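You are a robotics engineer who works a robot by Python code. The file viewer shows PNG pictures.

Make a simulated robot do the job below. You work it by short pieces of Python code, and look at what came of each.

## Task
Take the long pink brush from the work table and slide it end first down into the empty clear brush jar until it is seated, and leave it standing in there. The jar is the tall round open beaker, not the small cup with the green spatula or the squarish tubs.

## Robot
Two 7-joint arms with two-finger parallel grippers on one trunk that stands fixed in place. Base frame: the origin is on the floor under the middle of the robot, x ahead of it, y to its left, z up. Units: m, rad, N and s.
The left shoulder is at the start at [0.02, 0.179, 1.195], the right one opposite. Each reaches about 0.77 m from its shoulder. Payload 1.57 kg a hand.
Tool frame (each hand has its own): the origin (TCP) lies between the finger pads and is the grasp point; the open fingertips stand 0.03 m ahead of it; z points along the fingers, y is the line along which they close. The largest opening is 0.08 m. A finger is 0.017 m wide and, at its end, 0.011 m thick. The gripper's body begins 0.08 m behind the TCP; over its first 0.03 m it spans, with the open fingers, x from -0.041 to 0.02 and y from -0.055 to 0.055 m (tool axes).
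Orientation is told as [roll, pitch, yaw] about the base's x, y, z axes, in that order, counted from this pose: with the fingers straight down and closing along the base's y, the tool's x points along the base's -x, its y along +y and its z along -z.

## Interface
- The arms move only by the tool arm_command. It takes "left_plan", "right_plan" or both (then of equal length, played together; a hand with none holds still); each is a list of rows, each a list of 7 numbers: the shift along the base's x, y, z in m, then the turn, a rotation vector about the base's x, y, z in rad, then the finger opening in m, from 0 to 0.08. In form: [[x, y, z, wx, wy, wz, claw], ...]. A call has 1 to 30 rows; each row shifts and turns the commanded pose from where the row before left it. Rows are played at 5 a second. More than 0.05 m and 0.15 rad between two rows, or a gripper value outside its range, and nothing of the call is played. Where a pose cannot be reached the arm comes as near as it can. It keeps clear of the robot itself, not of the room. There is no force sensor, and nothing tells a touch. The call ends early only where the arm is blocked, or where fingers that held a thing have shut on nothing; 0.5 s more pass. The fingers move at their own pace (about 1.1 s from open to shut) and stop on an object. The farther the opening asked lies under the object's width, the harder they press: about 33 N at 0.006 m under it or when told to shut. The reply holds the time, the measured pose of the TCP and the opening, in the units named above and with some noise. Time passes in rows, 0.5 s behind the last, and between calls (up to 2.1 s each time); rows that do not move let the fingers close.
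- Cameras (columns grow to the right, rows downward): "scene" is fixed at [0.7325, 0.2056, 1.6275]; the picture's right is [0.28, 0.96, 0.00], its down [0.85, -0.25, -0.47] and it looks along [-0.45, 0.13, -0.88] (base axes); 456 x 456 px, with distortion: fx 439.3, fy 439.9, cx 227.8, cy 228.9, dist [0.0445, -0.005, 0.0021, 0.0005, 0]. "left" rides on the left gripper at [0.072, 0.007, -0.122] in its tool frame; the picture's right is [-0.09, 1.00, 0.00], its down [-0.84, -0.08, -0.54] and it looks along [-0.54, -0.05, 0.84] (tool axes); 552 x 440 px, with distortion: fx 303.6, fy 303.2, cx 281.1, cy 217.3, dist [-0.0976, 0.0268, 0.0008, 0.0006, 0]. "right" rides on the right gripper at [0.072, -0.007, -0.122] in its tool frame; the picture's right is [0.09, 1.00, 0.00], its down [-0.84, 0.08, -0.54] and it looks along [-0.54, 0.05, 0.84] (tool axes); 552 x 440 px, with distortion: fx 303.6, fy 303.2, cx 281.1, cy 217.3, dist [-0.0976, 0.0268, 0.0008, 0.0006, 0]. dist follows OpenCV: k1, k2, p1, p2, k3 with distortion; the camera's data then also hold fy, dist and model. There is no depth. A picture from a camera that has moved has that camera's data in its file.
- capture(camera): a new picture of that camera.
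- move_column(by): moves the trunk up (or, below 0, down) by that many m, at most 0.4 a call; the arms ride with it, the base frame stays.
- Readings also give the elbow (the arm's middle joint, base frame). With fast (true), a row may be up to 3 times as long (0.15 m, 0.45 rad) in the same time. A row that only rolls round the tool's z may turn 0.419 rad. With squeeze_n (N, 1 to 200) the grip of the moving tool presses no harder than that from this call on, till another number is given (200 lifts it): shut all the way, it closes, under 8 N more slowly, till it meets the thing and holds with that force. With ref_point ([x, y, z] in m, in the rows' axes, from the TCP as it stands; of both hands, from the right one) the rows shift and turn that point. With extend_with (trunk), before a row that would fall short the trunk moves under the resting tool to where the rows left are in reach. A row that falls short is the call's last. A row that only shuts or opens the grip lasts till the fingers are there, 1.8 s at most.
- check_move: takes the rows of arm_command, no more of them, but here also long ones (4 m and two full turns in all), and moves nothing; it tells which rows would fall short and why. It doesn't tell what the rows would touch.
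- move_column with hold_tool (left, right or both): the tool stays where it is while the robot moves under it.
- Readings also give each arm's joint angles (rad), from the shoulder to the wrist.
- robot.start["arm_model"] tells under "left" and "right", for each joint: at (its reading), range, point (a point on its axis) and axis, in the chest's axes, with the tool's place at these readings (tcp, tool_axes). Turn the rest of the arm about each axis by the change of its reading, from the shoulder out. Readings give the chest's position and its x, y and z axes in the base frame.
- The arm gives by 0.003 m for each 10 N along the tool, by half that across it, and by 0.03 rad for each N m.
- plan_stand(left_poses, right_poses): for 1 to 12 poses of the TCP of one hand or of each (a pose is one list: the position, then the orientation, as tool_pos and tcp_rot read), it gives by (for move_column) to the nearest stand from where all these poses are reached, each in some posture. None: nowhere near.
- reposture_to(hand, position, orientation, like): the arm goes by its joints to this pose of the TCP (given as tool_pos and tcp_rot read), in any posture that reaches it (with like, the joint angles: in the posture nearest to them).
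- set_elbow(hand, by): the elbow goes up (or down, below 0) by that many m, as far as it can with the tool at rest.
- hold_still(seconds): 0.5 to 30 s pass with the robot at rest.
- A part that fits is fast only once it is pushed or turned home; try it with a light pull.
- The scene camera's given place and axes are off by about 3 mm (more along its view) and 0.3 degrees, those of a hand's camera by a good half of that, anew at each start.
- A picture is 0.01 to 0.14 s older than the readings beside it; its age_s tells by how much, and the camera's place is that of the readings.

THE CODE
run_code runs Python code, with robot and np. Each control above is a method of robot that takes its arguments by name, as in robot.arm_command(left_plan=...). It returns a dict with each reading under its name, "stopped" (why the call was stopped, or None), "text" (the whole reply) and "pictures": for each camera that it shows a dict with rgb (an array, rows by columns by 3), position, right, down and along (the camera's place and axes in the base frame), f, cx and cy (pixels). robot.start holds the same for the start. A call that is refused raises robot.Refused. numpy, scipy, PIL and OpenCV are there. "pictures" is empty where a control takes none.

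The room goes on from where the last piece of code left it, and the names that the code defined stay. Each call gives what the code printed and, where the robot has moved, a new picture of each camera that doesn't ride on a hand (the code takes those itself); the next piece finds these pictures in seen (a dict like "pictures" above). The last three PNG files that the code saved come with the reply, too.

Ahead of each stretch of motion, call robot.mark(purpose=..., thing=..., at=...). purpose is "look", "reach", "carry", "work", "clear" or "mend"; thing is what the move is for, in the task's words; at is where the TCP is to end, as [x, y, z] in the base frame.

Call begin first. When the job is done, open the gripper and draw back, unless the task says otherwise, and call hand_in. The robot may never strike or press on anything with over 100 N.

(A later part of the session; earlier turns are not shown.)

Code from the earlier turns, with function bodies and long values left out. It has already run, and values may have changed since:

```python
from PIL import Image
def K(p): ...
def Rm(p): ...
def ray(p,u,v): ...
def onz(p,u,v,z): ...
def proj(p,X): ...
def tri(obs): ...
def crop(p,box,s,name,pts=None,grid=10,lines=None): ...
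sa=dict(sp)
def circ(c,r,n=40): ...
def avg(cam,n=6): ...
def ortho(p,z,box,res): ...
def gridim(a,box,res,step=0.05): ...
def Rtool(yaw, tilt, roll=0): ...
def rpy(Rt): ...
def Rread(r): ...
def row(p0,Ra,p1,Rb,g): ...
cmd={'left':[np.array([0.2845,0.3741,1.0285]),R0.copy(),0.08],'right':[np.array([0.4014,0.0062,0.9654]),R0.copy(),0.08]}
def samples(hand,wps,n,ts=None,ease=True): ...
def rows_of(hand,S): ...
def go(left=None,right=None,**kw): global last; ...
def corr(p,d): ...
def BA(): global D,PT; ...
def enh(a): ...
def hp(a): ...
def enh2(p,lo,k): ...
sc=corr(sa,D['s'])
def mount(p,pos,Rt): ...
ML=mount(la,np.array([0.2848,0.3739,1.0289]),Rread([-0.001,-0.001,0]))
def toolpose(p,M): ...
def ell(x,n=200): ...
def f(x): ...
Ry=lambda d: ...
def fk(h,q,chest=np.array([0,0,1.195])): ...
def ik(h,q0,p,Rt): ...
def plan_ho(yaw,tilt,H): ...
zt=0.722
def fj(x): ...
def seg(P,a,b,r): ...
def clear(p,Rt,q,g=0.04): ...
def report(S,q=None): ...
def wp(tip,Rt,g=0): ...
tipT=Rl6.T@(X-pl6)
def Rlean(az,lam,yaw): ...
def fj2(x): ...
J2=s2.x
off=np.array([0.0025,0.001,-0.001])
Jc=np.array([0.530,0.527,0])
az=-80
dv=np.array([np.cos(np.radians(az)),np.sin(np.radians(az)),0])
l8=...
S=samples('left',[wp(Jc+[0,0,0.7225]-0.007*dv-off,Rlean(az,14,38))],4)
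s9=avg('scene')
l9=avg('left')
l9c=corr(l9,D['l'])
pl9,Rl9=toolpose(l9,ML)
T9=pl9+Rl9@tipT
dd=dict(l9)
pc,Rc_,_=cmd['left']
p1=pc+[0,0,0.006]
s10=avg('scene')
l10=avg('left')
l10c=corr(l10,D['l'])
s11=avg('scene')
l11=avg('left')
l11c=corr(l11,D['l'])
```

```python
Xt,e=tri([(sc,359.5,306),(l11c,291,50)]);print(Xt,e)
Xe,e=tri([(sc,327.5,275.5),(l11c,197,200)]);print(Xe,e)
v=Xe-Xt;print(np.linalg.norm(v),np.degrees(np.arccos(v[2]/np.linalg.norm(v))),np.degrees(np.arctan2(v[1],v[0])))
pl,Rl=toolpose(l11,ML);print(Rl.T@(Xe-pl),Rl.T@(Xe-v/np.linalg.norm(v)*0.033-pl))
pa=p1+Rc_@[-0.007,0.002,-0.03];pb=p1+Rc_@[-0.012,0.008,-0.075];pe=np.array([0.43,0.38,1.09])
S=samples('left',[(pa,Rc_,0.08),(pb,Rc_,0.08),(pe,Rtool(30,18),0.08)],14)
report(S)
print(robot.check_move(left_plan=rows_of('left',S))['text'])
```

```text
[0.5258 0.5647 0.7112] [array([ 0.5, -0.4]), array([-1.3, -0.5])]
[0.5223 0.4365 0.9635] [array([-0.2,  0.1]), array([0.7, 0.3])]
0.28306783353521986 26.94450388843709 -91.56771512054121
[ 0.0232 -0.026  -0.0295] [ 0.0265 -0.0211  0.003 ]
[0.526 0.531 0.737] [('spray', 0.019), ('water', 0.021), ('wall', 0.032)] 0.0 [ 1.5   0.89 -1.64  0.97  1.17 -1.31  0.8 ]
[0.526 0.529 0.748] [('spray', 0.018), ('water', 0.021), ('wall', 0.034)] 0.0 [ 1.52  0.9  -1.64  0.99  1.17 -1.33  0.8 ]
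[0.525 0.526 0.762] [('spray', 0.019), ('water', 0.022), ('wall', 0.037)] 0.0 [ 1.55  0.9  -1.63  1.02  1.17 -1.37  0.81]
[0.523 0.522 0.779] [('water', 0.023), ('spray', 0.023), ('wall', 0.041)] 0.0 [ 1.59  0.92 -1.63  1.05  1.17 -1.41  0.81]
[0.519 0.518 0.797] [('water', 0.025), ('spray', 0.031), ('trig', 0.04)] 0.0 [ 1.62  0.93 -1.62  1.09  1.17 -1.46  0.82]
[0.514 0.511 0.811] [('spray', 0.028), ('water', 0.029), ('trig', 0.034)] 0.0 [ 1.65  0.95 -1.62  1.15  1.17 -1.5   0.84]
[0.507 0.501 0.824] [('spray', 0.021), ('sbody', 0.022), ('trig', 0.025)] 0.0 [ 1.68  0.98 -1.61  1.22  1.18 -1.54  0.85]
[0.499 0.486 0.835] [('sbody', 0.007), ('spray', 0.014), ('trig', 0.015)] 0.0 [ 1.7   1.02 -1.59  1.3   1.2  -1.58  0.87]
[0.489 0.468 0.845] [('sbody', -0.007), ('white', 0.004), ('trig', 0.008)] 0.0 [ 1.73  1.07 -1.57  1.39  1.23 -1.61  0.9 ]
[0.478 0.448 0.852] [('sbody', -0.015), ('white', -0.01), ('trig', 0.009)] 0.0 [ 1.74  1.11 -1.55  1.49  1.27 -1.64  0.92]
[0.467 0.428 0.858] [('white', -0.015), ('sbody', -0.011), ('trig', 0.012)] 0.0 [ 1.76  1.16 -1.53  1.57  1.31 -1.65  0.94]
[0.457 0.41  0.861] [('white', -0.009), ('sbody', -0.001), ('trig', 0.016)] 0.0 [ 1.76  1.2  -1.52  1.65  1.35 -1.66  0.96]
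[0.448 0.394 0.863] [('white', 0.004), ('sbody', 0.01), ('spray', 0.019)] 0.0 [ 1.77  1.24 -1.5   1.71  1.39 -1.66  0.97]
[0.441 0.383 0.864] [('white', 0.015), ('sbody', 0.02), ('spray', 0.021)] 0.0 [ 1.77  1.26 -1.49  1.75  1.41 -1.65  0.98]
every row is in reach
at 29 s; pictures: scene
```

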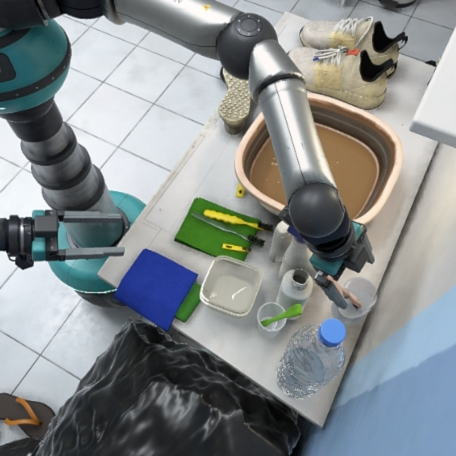

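```python
pe=np.array([0.44,0.39,1.10])
S=samples('left',[(pa,Rc_,0.08),(pb,Rc_,0.08),(pe,Rtool(32,18),0.08)],14)
worst=[]
for p_,R_,g in S:
    P=p_+np.array([[0,s_*0.047,z] for s_ in(-1,1) for z in np.linspace(-0.08,0.025,8)]+[[0.078,0.007,-0.13]])@R_.T
    worst.append((round(seg(P,[0.405,0.42,0.95],[0.46,0.48,0.95],0.018).min()-0.015,3),round(seg(P,Xe-v*0.2,Xe-v*0.05,0.015).min()-0.009,3)))
print(worst)
if min(w[0] for w in worst)>0.012:
    robot.mark(purpose='clear',thing='long pink brush',at=[float(x) for x in pe])
    go(left=S)
    s12=avg('scene');l12=avg('left');r12=avg('right')
    crop(l12,(0,0,552,440),2,'l.png',grid=50);crop(r12,(100,0,300,220),5,'r.png',grid=20)
    crop(s12,(290,220,400,345),9,'s.png')
```

```text
[(np.float64(0.023), np.float64(0.012)), (np.float64(0.025), np.float64(0.013)), (np.float64(0.029), np.float64(0.015)), (np.float64(0.032), np.float64(0.016)), (np.float64(0.039), np.float64(0.022)), (np.float64(0.046), np.float64(0.031)), (np.float64(0.054), np.float64(0.043)), (np.float64(0.062), np.float64(0.057)), (np.float64(0.071), np.float64(0.072)), (np.float64(0.079), np.float64(0.088)), (np.float64(0.085), np.float64(0.104)), (np.float64(0.089), np.float64(0.118)), (np.float64(0.092), np.float64(0.13)), (np.float64(0.093), np.float64(0.137))]
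time: 32.2
left_tool_pos: [0.4392, 0.3902, 1.0985]
left_tcp_rot: [0.002, -0.315, 0.557]
left_opening: 0.0801
left_joint angles: [1.803, 1.23, -1.506, 1.672, 1.408, -1.672, 0.965]
left_elbow: [0.1377, 0.4445, 1.2248]
right_tool_pos: [0.32, 0.0985, 0.9148]
right_tcp_rot: [0.012, -1.22, 1.476]
right_opening: 0.0582
right_joint angles: [1.237, 0.66, -1.932, 1.96, -2.719, -0.054, -2.494]
right_elbow: [0.2492, -0.3375, 1.1036]
left joints allow a turn about the tool's z of: [3.84, -1.92]
trunk travel left (down, up): [-0.248, 0.322]
chest position: [0.0002, -0.0005, 1.1924]
chest axes: [[1.0, 0.0, 0.0], [0.0, 1.0, 0.0], [0.0, 0.0, 1.0]]
stopped None
left err [-0.0008  0.0002 -0.0015] [ 0.0021  0.0003 -0.0009]
right err [-0.     -0.0015 -0.0026] [-0.0013  0.0043  0.0037]
at 32 s; pictures: scene, l.png, r.png, s.png
```

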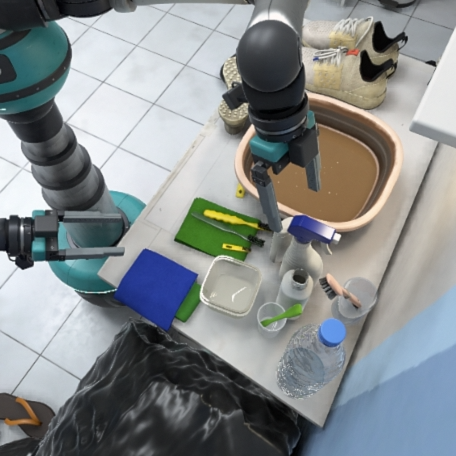

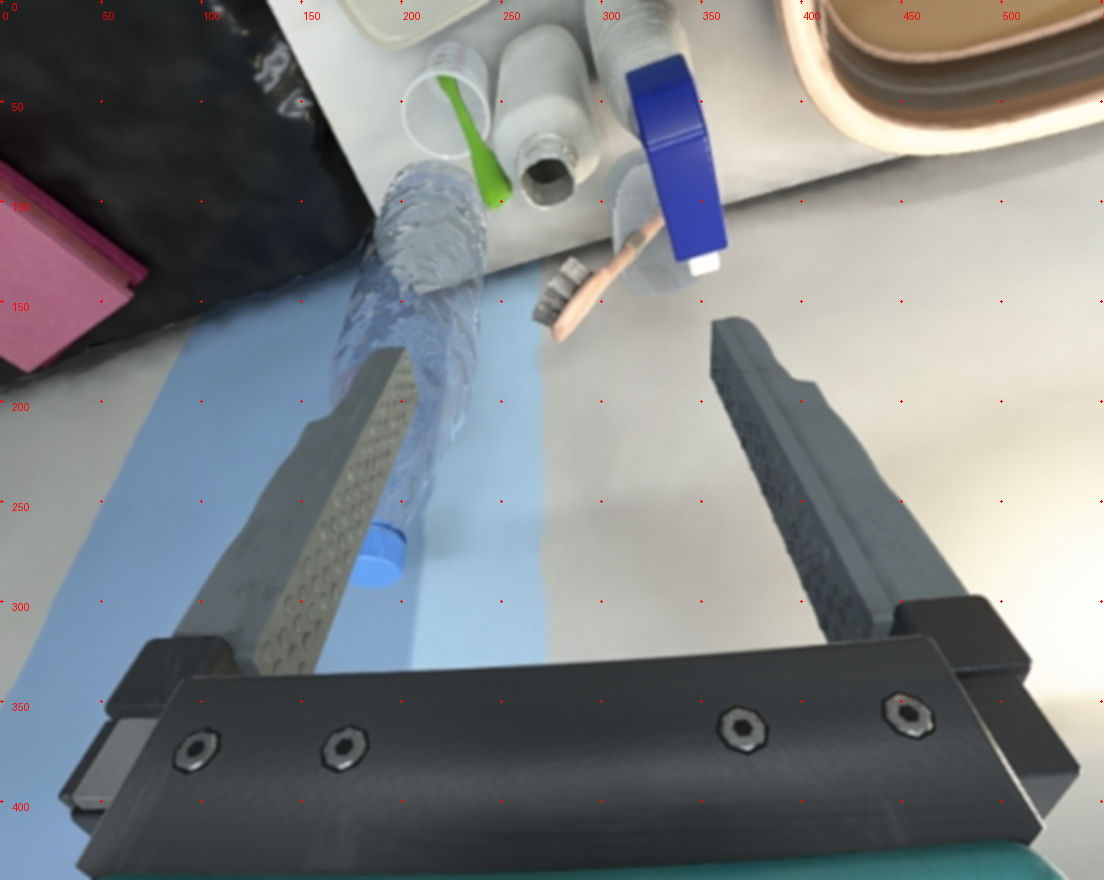

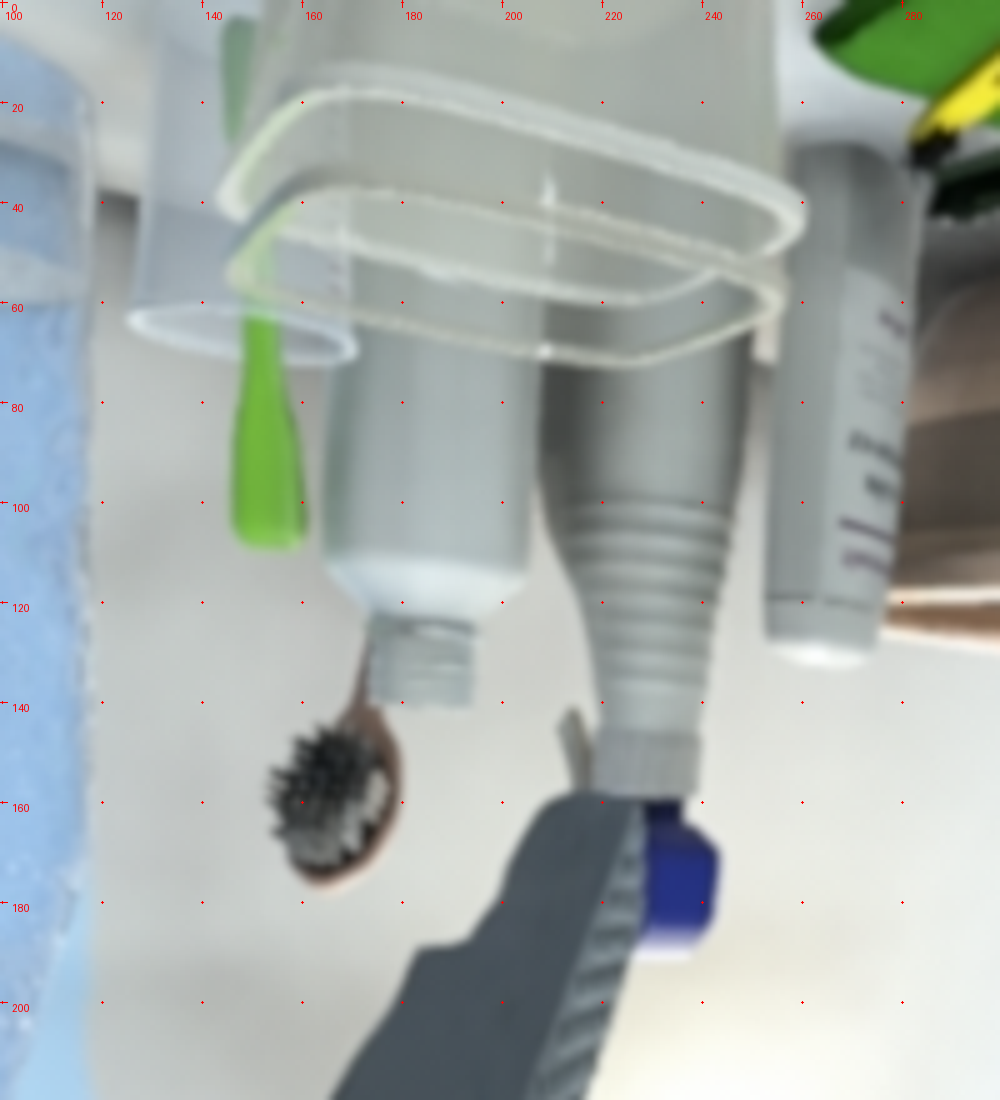

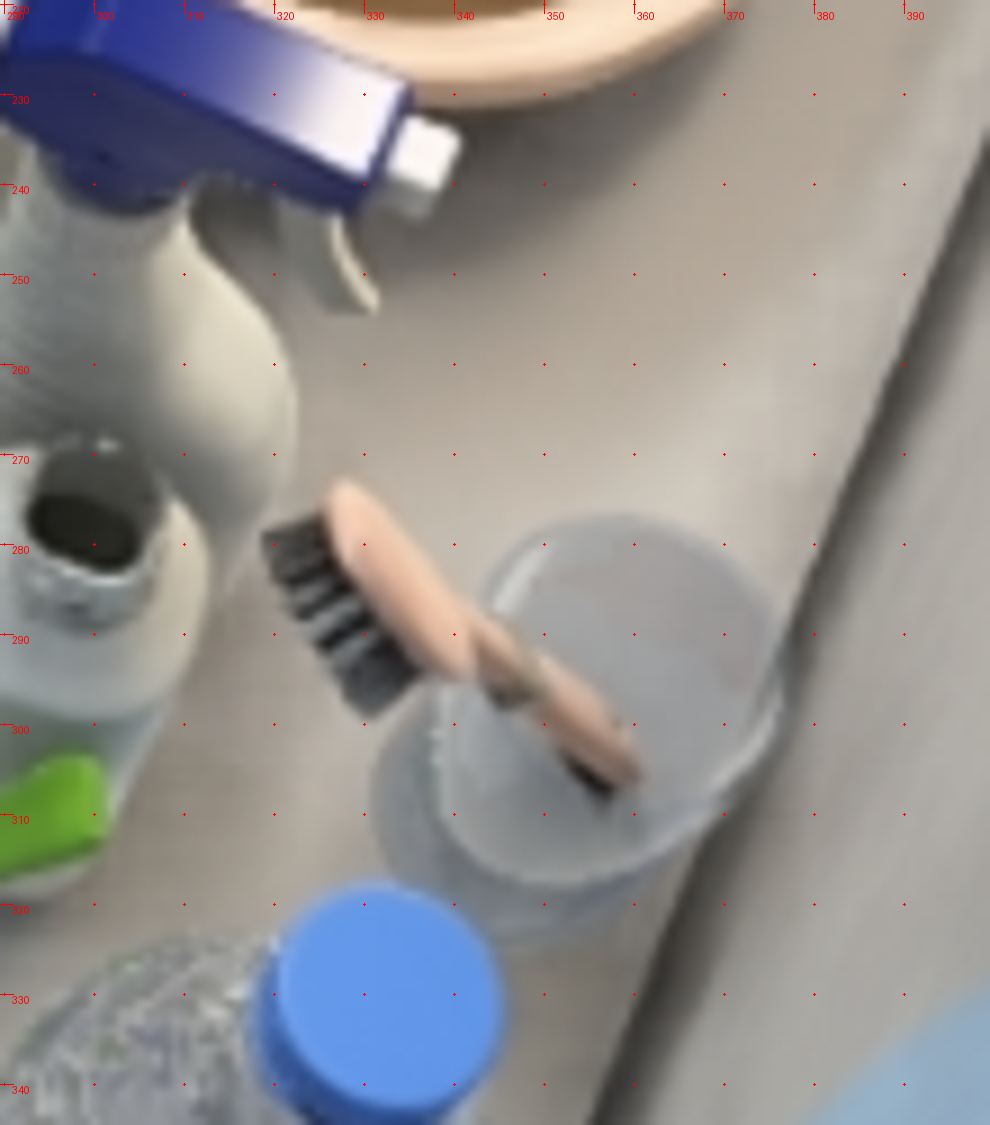

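```python
l12c=corr(l12,D['l']);r12c=corr(r12,D['r'])
Xe,e=tri([(sc,327,276),(l12c,278.5,169),(r12c,163,176.3)]);print('head end',Xe,e)
Xb,e=tri([(sc,347,294.5),(l12c,317.5,121),(l11c,268,86)]);print('band',Xb,e)
o,d=ray(sc,359.7,306.2)
ts=np.linspace(0.85,1.1,500);P=o+ts[:,None]*d;i=np.argmin(abs(np.linalg.norm(P-Xe,axis=1)-0.246));v=Xe-P[i];print('tip',P[i],np.degrees(np.arccos(v[2]/np.linalg.norm(v))),np.linalg.norm(P[i,:2]-J2[:2]))
s13=avg('scene')
Image.fromarray(np.clip(128+2*(s13['rgb'].astype(float)-sa['rgb']),0,255).astype(np.uint8)).resize((1140,1140),Image.BICUBIC).save('s.png')
```

```text
head end [0.5272 0.439  0.9545] [array([1.8, 3.9]), array([ 0.7, -5.7]), array([1.4, 3.6])]
band [0.5267 0.5023 0.8343] [array([ 0. , -0.2]), array([ 0.7, -0.4]), array([-1.6,  1. ])]
tip [0.5325 0.5535 0.7368] 27.758257408788293 0.027009866555807636
at 32 s; pictures: s.png
```

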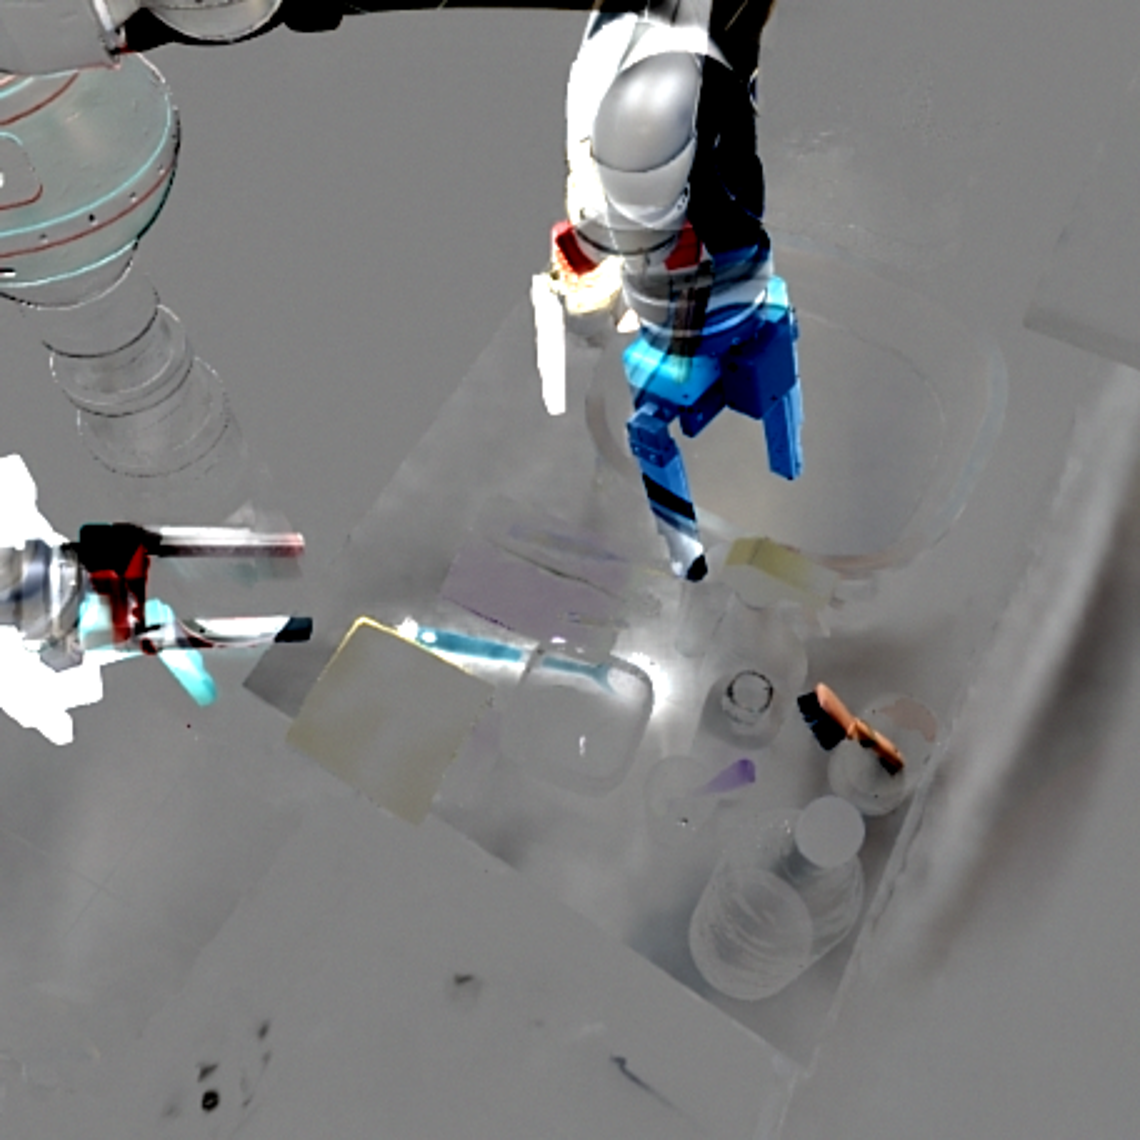

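Request:
hand_in()

```text
Handed in.
```

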